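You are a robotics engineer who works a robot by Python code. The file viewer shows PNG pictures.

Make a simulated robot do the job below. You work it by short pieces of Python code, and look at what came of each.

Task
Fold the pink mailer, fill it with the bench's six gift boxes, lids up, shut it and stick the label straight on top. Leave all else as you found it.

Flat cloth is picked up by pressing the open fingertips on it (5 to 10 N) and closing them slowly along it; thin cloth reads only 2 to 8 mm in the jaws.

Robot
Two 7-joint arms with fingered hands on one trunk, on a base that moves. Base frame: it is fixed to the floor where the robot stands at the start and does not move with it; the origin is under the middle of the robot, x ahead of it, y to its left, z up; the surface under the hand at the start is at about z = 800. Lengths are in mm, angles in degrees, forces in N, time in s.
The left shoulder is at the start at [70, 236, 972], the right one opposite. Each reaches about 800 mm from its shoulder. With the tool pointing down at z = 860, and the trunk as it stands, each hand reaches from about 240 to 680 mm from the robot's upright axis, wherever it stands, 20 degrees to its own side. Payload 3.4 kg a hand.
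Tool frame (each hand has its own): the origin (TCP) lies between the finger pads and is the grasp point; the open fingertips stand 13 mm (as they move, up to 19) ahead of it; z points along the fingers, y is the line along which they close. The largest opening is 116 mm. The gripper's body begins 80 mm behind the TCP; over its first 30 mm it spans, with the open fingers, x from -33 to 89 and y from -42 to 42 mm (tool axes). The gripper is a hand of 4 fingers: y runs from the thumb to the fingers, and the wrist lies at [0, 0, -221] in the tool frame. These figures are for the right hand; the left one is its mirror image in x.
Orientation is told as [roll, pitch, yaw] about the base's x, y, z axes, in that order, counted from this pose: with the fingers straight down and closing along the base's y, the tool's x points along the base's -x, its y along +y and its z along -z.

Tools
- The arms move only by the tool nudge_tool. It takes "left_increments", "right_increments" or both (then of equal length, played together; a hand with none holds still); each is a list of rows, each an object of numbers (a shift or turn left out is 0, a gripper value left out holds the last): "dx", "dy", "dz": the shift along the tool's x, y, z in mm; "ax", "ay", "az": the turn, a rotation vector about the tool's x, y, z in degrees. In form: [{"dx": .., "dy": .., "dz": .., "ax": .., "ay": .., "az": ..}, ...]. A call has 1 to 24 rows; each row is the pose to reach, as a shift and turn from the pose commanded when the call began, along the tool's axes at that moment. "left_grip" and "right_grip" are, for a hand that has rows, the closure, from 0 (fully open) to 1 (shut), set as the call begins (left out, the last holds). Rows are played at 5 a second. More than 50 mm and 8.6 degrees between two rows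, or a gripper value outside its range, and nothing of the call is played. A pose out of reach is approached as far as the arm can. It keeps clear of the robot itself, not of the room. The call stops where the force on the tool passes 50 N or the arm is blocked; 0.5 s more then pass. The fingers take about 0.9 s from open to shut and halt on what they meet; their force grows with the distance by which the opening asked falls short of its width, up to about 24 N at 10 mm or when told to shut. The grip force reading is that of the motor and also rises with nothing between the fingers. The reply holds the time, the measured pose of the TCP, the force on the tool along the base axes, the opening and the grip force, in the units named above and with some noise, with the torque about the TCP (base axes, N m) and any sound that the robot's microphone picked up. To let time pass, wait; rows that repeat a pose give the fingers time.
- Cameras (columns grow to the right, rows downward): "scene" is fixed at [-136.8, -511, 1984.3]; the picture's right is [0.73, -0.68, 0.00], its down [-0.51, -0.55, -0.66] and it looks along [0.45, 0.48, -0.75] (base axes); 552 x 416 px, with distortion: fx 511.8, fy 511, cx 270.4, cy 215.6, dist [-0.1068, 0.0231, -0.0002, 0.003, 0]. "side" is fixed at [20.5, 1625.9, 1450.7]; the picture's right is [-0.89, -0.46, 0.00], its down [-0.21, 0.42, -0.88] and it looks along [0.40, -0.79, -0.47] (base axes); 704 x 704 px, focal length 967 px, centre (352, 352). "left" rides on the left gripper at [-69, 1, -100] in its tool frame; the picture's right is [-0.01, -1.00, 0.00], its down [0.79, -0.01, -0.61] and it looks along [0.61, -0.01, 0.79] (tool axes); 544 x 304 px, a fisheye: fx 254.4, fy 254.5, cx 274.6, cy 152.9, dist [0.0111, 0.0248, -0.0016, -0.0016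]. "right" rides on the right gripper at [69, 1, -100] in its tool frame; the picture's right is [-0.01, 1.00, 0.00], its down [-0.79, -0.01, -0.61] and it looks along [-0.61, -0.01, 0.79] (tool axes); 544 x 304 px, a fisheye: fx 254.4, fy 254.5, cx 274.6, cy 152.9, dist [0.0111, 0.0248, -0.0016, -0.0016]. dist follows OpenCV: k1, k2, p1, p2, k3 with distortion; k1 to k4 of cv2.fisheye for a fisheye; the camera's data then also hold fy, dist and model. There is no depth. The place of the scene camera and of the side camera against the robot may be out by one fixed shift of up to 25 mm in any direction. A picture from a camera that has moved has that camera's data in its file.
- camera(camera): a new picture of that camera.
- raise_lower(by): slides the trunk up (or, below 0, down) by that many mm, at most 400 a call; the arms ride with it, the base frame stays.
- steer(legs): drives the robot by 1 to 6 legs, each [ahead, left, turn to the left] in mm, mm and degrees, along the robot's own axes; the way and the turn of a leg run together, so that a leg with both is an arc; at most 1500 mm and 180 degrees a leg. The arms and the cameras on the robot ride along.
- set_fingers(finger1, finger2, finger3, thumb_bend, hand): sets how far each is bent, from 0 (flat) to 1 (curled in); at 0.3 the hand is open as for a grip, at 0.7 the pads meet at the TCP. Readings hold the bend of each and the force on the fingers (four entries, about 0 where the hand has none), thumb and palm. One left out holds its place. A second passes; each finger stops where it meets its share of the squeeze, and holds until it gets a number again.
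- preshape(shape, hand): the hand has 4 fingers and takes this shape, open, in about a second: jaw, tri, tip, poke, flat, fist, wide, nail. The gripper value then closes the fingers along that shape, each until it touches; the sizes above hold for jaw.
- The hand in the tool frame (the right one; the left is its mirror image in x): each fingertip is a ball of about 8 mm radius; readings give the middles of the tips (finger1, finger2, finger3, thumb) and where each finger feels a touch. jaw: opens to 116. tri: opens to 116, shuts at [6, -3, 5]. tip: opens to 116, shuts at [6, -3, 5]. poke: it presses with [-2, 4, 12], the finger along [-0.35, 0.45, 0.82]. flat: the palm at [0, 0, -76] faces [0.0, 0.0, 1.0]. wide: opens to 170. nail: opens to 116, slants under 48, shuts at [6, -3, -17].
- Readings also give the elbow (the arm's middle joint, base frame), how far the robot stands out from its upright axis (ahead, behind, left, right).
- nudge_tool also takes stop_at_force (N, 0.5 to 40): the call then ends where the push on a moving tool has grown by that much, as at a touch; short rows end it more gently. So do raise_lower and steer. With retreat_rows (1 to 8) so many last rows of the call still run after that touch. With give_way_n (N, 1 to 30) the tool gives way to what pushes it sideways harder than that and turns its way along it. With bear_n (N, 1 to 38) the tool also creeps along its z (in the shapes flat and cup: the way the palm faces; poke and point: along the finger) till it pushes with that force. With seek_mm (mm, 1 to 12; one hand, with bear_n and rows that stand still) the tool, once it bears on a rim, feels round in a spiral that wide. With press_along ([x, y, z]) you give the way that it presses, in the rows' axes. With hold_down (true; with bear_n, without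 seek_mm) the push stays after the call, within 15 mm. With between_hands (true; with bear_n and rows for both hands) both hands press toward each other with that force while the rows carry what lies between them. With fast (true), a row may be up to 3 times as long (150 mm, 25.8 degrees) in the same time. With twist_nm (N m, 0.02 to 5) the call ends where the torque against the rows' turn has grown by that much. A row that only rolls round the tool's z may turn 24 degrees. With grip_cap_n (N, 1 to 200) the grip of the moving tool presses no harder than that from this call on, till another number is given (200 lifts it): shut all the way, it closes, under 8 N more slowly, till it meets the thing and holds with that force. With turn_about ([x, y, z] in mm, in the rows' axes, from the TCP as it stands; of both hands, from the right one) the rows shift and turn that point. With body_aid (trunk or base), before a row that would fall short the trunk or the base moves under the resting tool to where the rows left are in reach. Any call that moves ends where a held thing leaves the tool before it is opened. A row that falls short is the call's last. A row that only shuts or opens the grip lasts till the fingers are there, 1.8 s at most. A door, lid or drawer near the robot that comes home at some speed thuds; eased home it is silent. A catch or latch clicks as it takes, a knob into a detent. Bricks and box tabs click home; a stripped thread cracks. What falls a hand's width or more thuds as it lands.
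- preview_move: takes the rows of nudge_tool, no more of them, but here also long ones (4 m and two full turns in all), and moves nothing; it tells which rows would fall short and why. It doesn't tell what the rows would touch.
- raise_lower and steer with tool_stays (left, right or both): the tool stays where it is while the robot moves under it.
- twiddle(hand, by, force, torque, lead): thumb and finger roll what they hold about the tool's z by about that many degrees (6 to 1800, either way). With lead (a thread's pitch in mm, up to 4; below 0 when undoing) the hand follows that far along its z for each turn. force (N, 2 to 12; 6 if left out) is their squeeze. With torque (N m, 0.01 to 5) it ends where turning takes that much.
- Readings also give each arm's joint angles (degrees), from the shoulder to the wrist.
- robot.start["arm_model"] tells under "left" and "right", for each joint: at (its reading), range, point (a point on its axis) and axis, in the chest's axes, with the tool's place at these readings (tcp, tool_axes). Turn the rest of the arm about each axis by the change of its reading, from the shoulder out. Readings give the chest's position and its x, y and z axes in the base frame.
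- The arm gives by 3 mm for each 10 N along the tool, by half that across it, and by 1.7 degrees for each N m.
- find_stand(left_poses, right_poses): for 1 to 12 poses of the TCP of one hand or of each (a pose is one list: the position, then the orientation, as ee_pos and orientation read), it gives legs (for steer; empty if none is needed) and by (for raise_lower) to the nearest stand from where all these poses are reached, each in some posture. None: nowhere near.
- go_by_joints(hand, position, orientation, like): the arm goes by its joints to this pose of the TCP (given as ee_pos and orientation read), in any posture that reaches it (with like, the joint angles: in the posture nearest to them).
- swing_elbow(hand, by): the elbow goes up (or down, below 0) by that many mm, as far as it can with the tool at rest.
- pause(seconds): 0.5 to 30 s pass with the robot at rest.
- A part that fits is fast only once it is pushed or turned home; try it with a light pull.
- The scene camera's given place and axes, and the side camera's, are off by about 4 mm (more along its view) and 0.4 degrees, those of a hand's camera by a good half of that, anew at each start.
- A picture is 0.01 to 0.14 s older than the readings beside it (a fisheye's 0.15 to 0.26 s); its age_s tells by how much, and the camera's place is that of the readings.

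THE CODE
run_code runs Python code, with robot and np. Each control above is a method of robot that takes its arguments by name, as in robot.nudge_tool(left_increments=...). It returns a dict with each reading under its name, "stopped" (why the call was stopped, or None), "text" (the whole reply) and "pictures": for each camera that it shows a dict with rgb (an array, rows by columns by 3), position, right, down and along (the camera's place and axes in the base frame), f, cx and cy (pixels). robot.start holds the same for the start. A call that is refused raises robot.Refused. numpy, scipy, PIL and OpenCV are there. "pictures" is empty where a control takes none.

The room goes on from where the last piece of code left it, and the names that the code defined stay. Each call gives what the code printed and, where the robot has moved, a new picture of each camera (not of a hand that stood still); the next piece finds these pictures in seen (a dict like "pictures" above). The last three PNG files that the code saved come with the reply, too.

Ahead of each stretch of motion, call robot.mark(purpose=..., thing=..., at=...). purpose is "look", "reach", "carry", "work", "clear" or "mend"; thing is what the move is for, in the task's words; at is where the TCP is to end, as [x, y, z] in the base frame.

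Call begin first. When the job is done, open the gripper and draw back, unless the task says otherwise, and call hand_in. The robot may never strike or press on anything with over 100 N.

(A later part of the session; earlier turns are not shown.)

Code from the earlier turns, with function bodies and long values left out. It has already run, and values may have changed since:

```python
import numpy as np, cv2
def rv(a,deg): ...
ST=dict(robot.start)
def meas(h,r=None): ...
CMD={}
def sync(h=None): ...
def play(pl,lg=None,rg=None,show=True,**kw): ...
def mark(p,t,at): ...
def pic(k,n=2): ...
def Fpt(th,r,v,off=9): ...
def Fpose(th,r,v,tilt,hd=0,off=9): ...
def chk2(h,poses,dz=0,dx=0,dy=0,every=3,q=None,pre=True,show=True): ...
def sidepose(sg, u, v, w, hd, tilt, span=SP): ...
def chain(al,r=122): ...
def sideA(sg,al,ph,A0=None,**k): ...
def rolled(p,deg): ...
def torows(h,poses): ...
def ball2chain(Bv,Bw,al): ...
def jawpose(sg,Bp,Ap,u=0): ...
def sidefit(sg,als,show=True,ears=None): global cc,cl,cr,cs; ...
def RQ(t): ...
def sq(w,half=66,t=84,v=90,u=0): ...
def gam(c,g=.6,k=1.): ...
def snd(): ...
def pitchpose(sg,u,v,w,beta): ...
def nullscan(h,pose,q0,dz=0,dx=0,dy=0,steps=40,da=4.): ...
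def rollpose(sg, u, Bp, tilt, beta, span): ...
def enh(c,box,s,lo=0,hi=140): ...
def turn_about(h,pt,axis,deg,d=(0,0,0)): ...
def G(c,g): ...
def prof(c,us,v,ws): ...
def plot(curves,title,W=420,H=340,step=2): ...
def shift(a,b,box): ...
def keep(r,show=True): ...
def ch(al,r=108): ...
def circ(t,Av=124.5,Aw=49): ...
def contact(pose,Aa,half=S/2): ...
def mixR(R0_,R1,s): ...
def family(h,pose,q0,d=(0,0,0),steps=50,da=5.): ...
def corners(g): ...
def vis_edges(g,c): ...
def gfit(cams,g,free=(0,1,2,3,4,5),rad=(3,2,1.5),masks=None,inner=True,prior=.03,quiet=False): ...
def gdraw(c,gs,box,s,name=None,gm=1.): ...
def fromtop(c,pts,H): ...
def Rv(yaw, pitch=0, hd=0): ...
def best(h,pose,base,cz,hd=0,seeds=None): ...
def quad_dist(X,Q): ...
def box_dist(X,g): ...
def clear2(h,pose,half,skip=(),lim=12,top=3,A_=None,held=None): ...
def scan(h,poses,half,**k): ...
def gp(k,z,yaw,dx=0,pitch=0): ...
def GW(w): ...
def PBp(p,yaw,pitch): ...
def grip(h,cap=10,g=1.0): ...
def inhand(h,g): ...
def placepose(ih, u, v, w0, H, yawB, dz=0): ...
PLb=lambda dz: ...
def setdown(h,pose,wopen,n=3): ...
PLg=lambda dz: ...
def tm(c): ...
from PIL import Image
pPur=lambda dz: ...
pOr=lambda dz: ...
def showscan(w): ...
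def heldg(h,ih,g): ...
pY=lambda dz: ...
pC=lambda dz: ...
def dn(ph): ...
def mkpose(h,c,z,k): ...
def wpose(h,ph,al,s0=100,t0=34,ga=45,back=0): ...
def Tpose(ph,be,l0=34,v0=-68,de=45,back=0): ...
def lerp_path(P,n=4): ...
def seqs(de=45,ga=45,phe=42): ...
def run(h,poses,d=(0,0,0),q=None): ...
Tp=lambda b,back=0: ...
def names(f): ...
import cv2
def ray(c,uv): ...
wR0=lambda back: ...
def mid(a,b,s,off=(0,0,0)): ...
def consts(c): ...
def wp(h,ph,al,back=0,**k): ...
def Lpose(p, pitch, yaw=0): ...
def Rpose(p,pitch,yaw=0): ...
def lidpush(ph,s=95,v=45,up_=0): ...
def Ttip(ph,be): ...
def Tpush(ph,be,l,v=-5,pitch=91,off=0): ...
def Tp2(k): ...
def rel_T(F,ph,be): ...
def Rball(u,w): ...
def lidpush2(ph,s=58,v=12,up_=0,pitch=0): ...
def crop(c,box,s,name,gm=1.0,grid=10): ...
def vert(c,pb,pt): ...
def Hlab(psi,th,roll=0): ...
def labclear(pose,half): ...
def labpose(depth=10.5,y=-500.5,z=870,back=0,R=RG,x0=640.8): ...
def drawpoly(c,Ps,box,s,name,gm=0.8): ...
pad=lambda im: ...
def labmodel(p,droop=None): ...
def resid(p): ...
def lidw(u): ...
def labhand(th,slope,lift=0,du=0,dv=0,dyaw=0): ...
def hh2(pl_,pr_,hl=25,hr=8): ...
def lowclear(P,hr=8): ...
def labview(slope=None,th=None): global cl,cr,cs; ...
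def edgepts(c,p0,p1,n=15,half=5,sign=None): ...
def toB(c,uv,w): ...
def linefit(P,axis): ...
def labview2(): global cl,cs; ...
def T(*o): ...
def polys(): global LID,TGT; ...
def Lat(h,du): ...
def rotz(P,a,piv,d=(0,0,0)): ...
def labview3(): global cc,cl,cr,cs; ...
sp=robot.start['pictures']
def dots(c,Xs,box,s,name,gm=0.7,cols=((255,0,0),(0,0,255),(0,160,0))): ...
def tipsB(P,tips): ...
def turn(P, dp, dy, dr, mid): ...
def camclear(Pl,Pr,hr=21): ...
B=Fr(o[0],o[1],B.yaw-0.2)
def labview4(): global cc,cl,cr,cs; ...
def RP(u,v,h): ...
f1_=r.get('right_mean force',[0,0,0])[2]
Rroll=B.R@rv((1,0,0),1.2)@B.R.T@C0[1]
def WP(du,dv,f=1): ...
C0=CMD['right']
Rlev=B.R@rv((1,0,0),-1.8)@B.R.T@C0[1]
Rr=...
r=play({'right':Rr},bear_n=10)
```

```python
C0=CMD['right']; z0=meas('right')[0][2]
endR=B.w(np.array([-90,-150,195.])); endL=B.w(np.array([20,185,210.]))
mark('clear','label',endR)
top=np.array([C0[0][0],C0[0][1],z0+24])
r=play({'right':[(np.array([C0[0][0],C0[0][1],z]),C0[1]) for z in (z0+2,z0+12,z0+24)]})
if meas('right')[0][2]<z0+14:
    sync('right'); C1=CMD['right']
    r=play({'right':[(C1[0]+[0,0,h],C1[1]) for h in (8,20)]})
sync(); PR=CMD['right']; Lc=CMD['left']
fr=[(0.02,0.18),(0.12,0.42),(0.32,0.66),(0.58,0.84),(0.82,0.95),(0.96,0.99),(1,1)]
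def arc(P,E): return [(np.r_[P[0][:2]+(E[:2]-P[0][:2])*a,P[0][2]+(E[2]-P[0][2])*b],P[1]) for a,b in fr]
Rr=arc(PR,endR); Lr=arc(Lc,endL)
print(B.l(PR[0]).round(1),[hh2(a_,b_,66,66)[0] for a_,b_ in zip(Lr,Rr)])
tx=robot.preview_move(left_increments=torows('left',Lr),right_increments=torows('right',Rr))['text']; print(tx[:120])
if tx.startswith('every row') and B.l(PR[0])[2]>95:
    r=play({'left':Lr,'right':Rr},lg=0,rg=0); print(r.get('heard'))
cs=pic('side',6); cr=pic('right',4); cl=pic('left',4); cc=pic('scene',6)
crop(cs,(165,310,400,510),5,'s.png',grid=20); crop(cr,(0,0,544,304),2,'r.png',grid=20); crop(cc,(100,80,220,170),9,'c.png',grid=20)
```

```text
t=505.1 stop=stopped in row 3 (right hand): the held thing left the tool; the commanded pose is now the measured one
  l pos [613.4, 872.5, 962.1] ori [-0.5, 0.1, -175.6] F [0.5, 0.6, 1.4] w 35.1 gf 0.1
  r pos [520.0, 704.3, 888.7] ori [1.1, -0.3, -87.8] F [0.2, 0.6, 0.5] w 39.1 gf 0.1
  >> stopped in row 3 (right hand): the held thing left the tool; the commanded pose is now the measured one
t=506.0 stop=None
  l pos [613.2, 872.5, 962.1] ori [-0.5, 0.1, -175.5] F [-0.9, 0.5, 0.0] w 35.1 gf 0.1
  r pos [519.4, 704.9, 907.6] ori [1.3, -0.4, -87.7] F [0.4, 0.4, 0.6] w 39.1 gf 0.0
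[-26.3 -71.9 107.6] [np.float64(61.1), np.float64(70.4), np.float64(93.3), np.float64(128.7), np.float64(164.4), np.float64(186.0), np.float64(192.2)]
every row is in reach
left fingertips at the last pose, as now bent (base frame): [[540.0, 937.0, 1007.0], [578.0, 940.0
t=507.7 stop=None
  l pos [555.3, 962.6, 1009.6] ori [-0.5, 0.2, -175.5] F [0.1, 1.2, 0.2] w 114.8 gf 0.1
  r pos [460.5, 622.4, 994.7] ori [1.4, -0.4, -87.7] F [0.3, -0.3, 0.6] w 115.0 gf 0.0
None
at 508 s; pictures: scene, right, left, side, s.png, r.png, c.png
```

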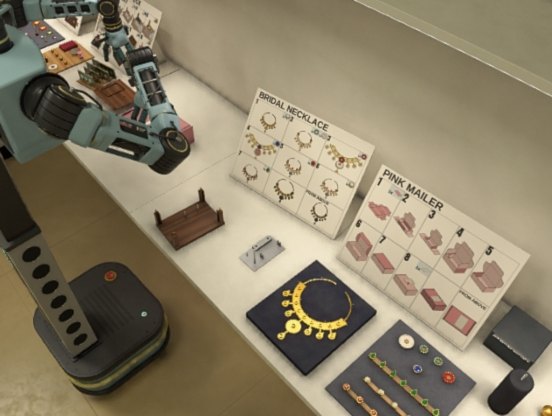

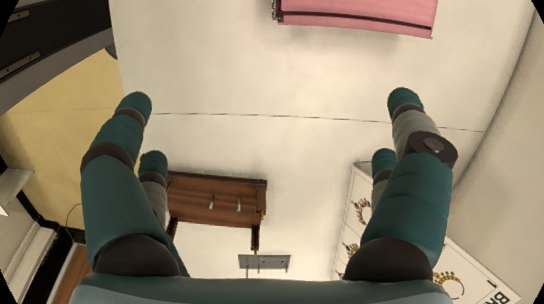

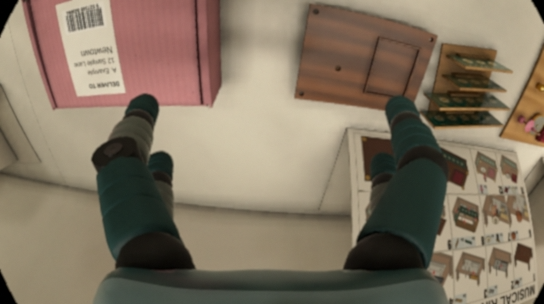

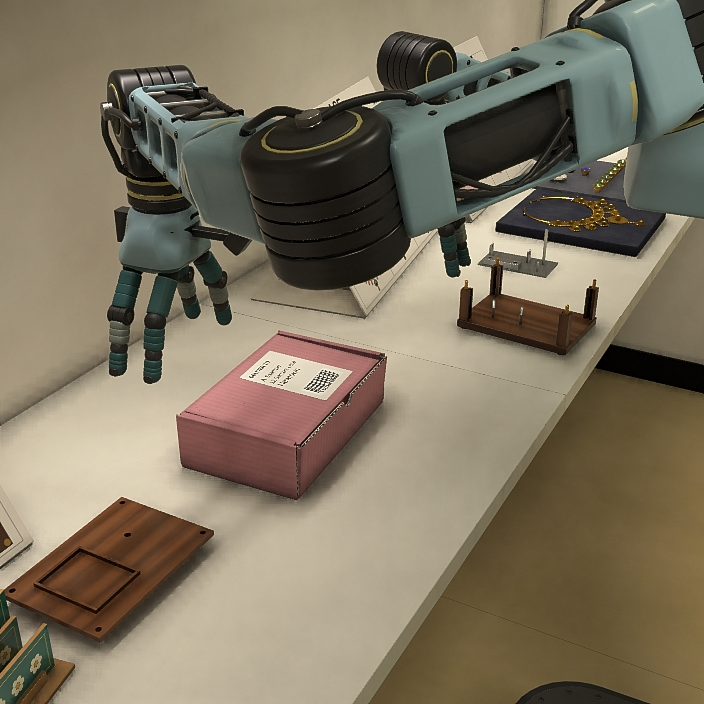

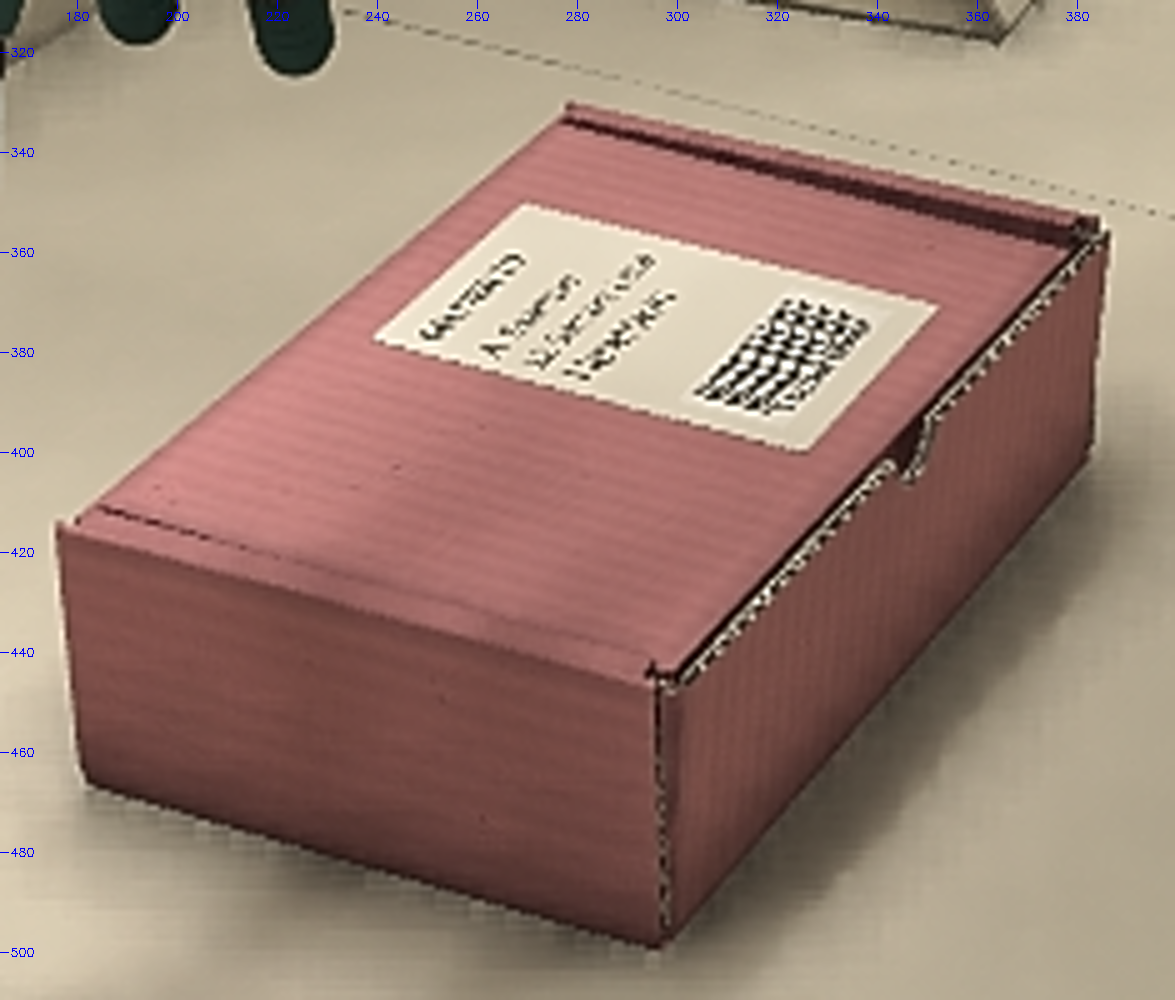

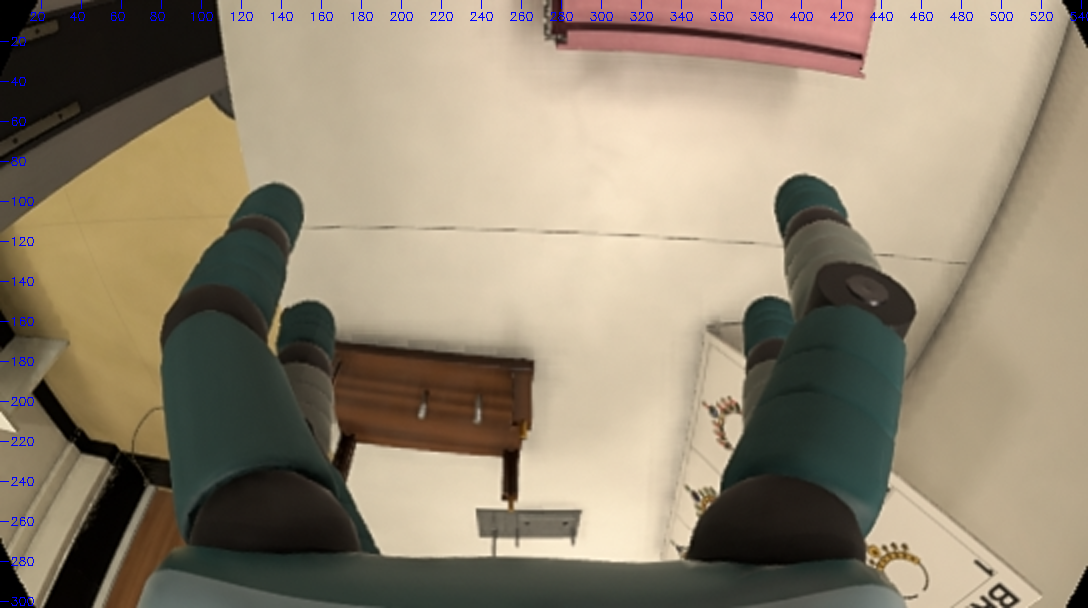

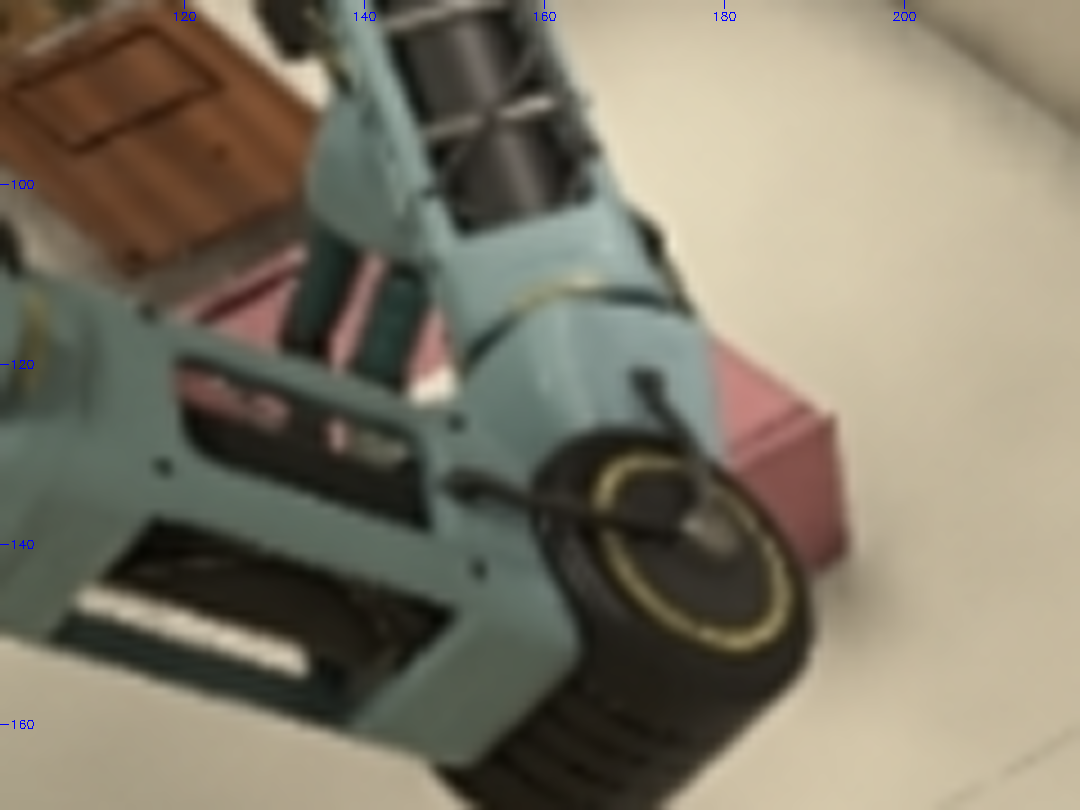

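```python
res={}
for n_,p0,p1,w_,ax in [('label left',(244,378.5),(321,398.5),70,0),('label right',(274,351.5),(347,369.5),70,0),('label far',(242,374.5),(266,352.5),71,1),('label near',(329,396.5),(349,373.5),69,1),('lid rear',(188,408),(272,337),71,1),('box left foot',(188,468),(290,497),0,0)]:
    e=edgepts(cs,p0,p1,n=20,half=3); res[n_]=linefit(toB(cs,e,w_),ax); print(n_,res[n_])
print('corners',toB(cs,[(239,377.3),(269,350),(352.5,370.5),(326,400)],70).round(1)[:,:2].tolist())
a0=sp['scene']['rgb'].astype(np.float32); a1=cc['rgb'].astype(np.float32)
Image.fromarray(cv2.resize(np.vstack([a0,a1]).clip(0,255).astype(np.uint8),None,fx=1.5,fy=1.5)).save('c.png')
b0=sp['side']['rgb'].astype(np.float32); b1=cs['rgb'].astype(np.float32)
Image.fromarray(np.hstack([b0,b1]).clip(0,255).astype(np.uint8)).save('s.png')
```

```text
label left (np.float64(-1.42), np.float64(16.3))
label right (np.float64(-2.01), np.float64(-60.1))
label far (np.float64(-0.96), np.float64(56.5))
label near (np.float64(-1.12), np.float64(-59.3))
lid rear (np.float64(0.16), np.float64(72.6))
box left foot (np.float64(-0.08), np.float64(116.8))
corners [[56.2, 14.2], [58.2, -62.1], [-59.2, -58.7], [-61.2, 17.4]]
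at 508 s; pictures: c.png, s.png
```

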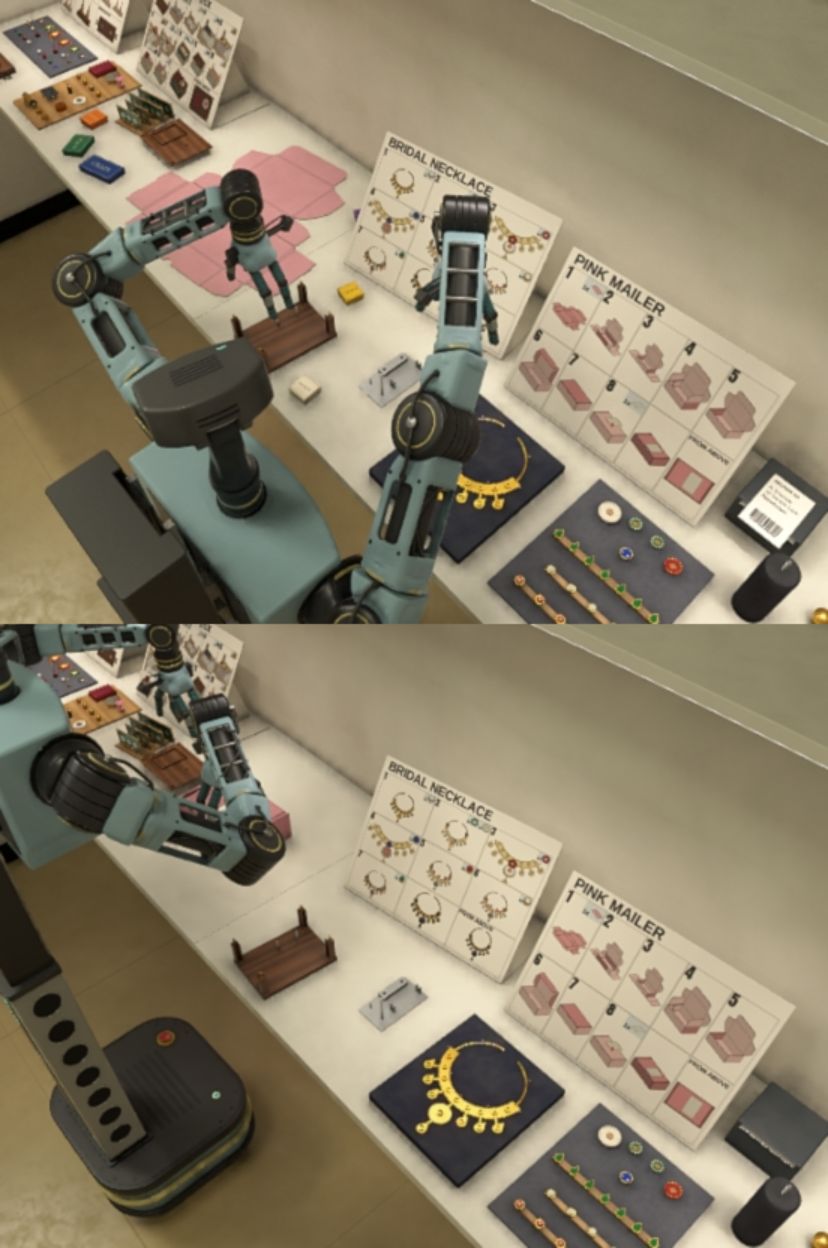

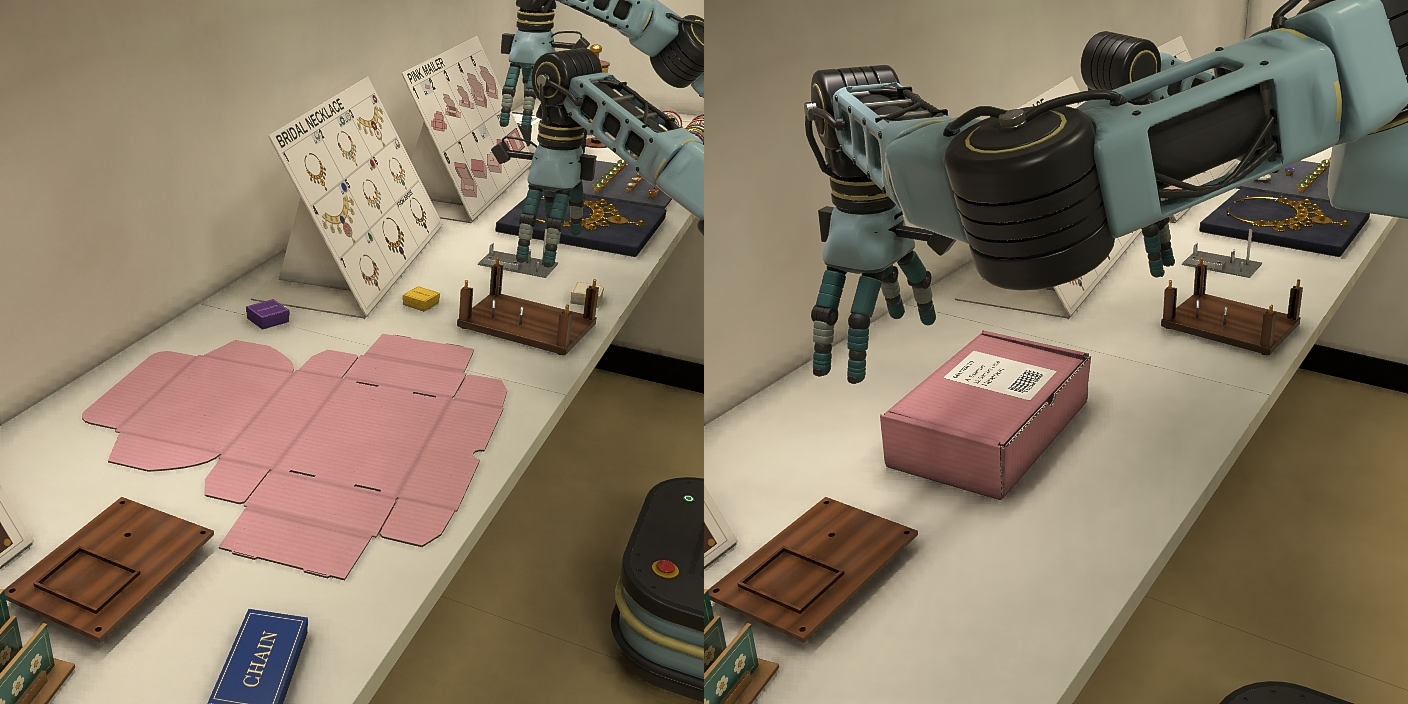

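Request:
hand_in()

```text
Handed in.
```

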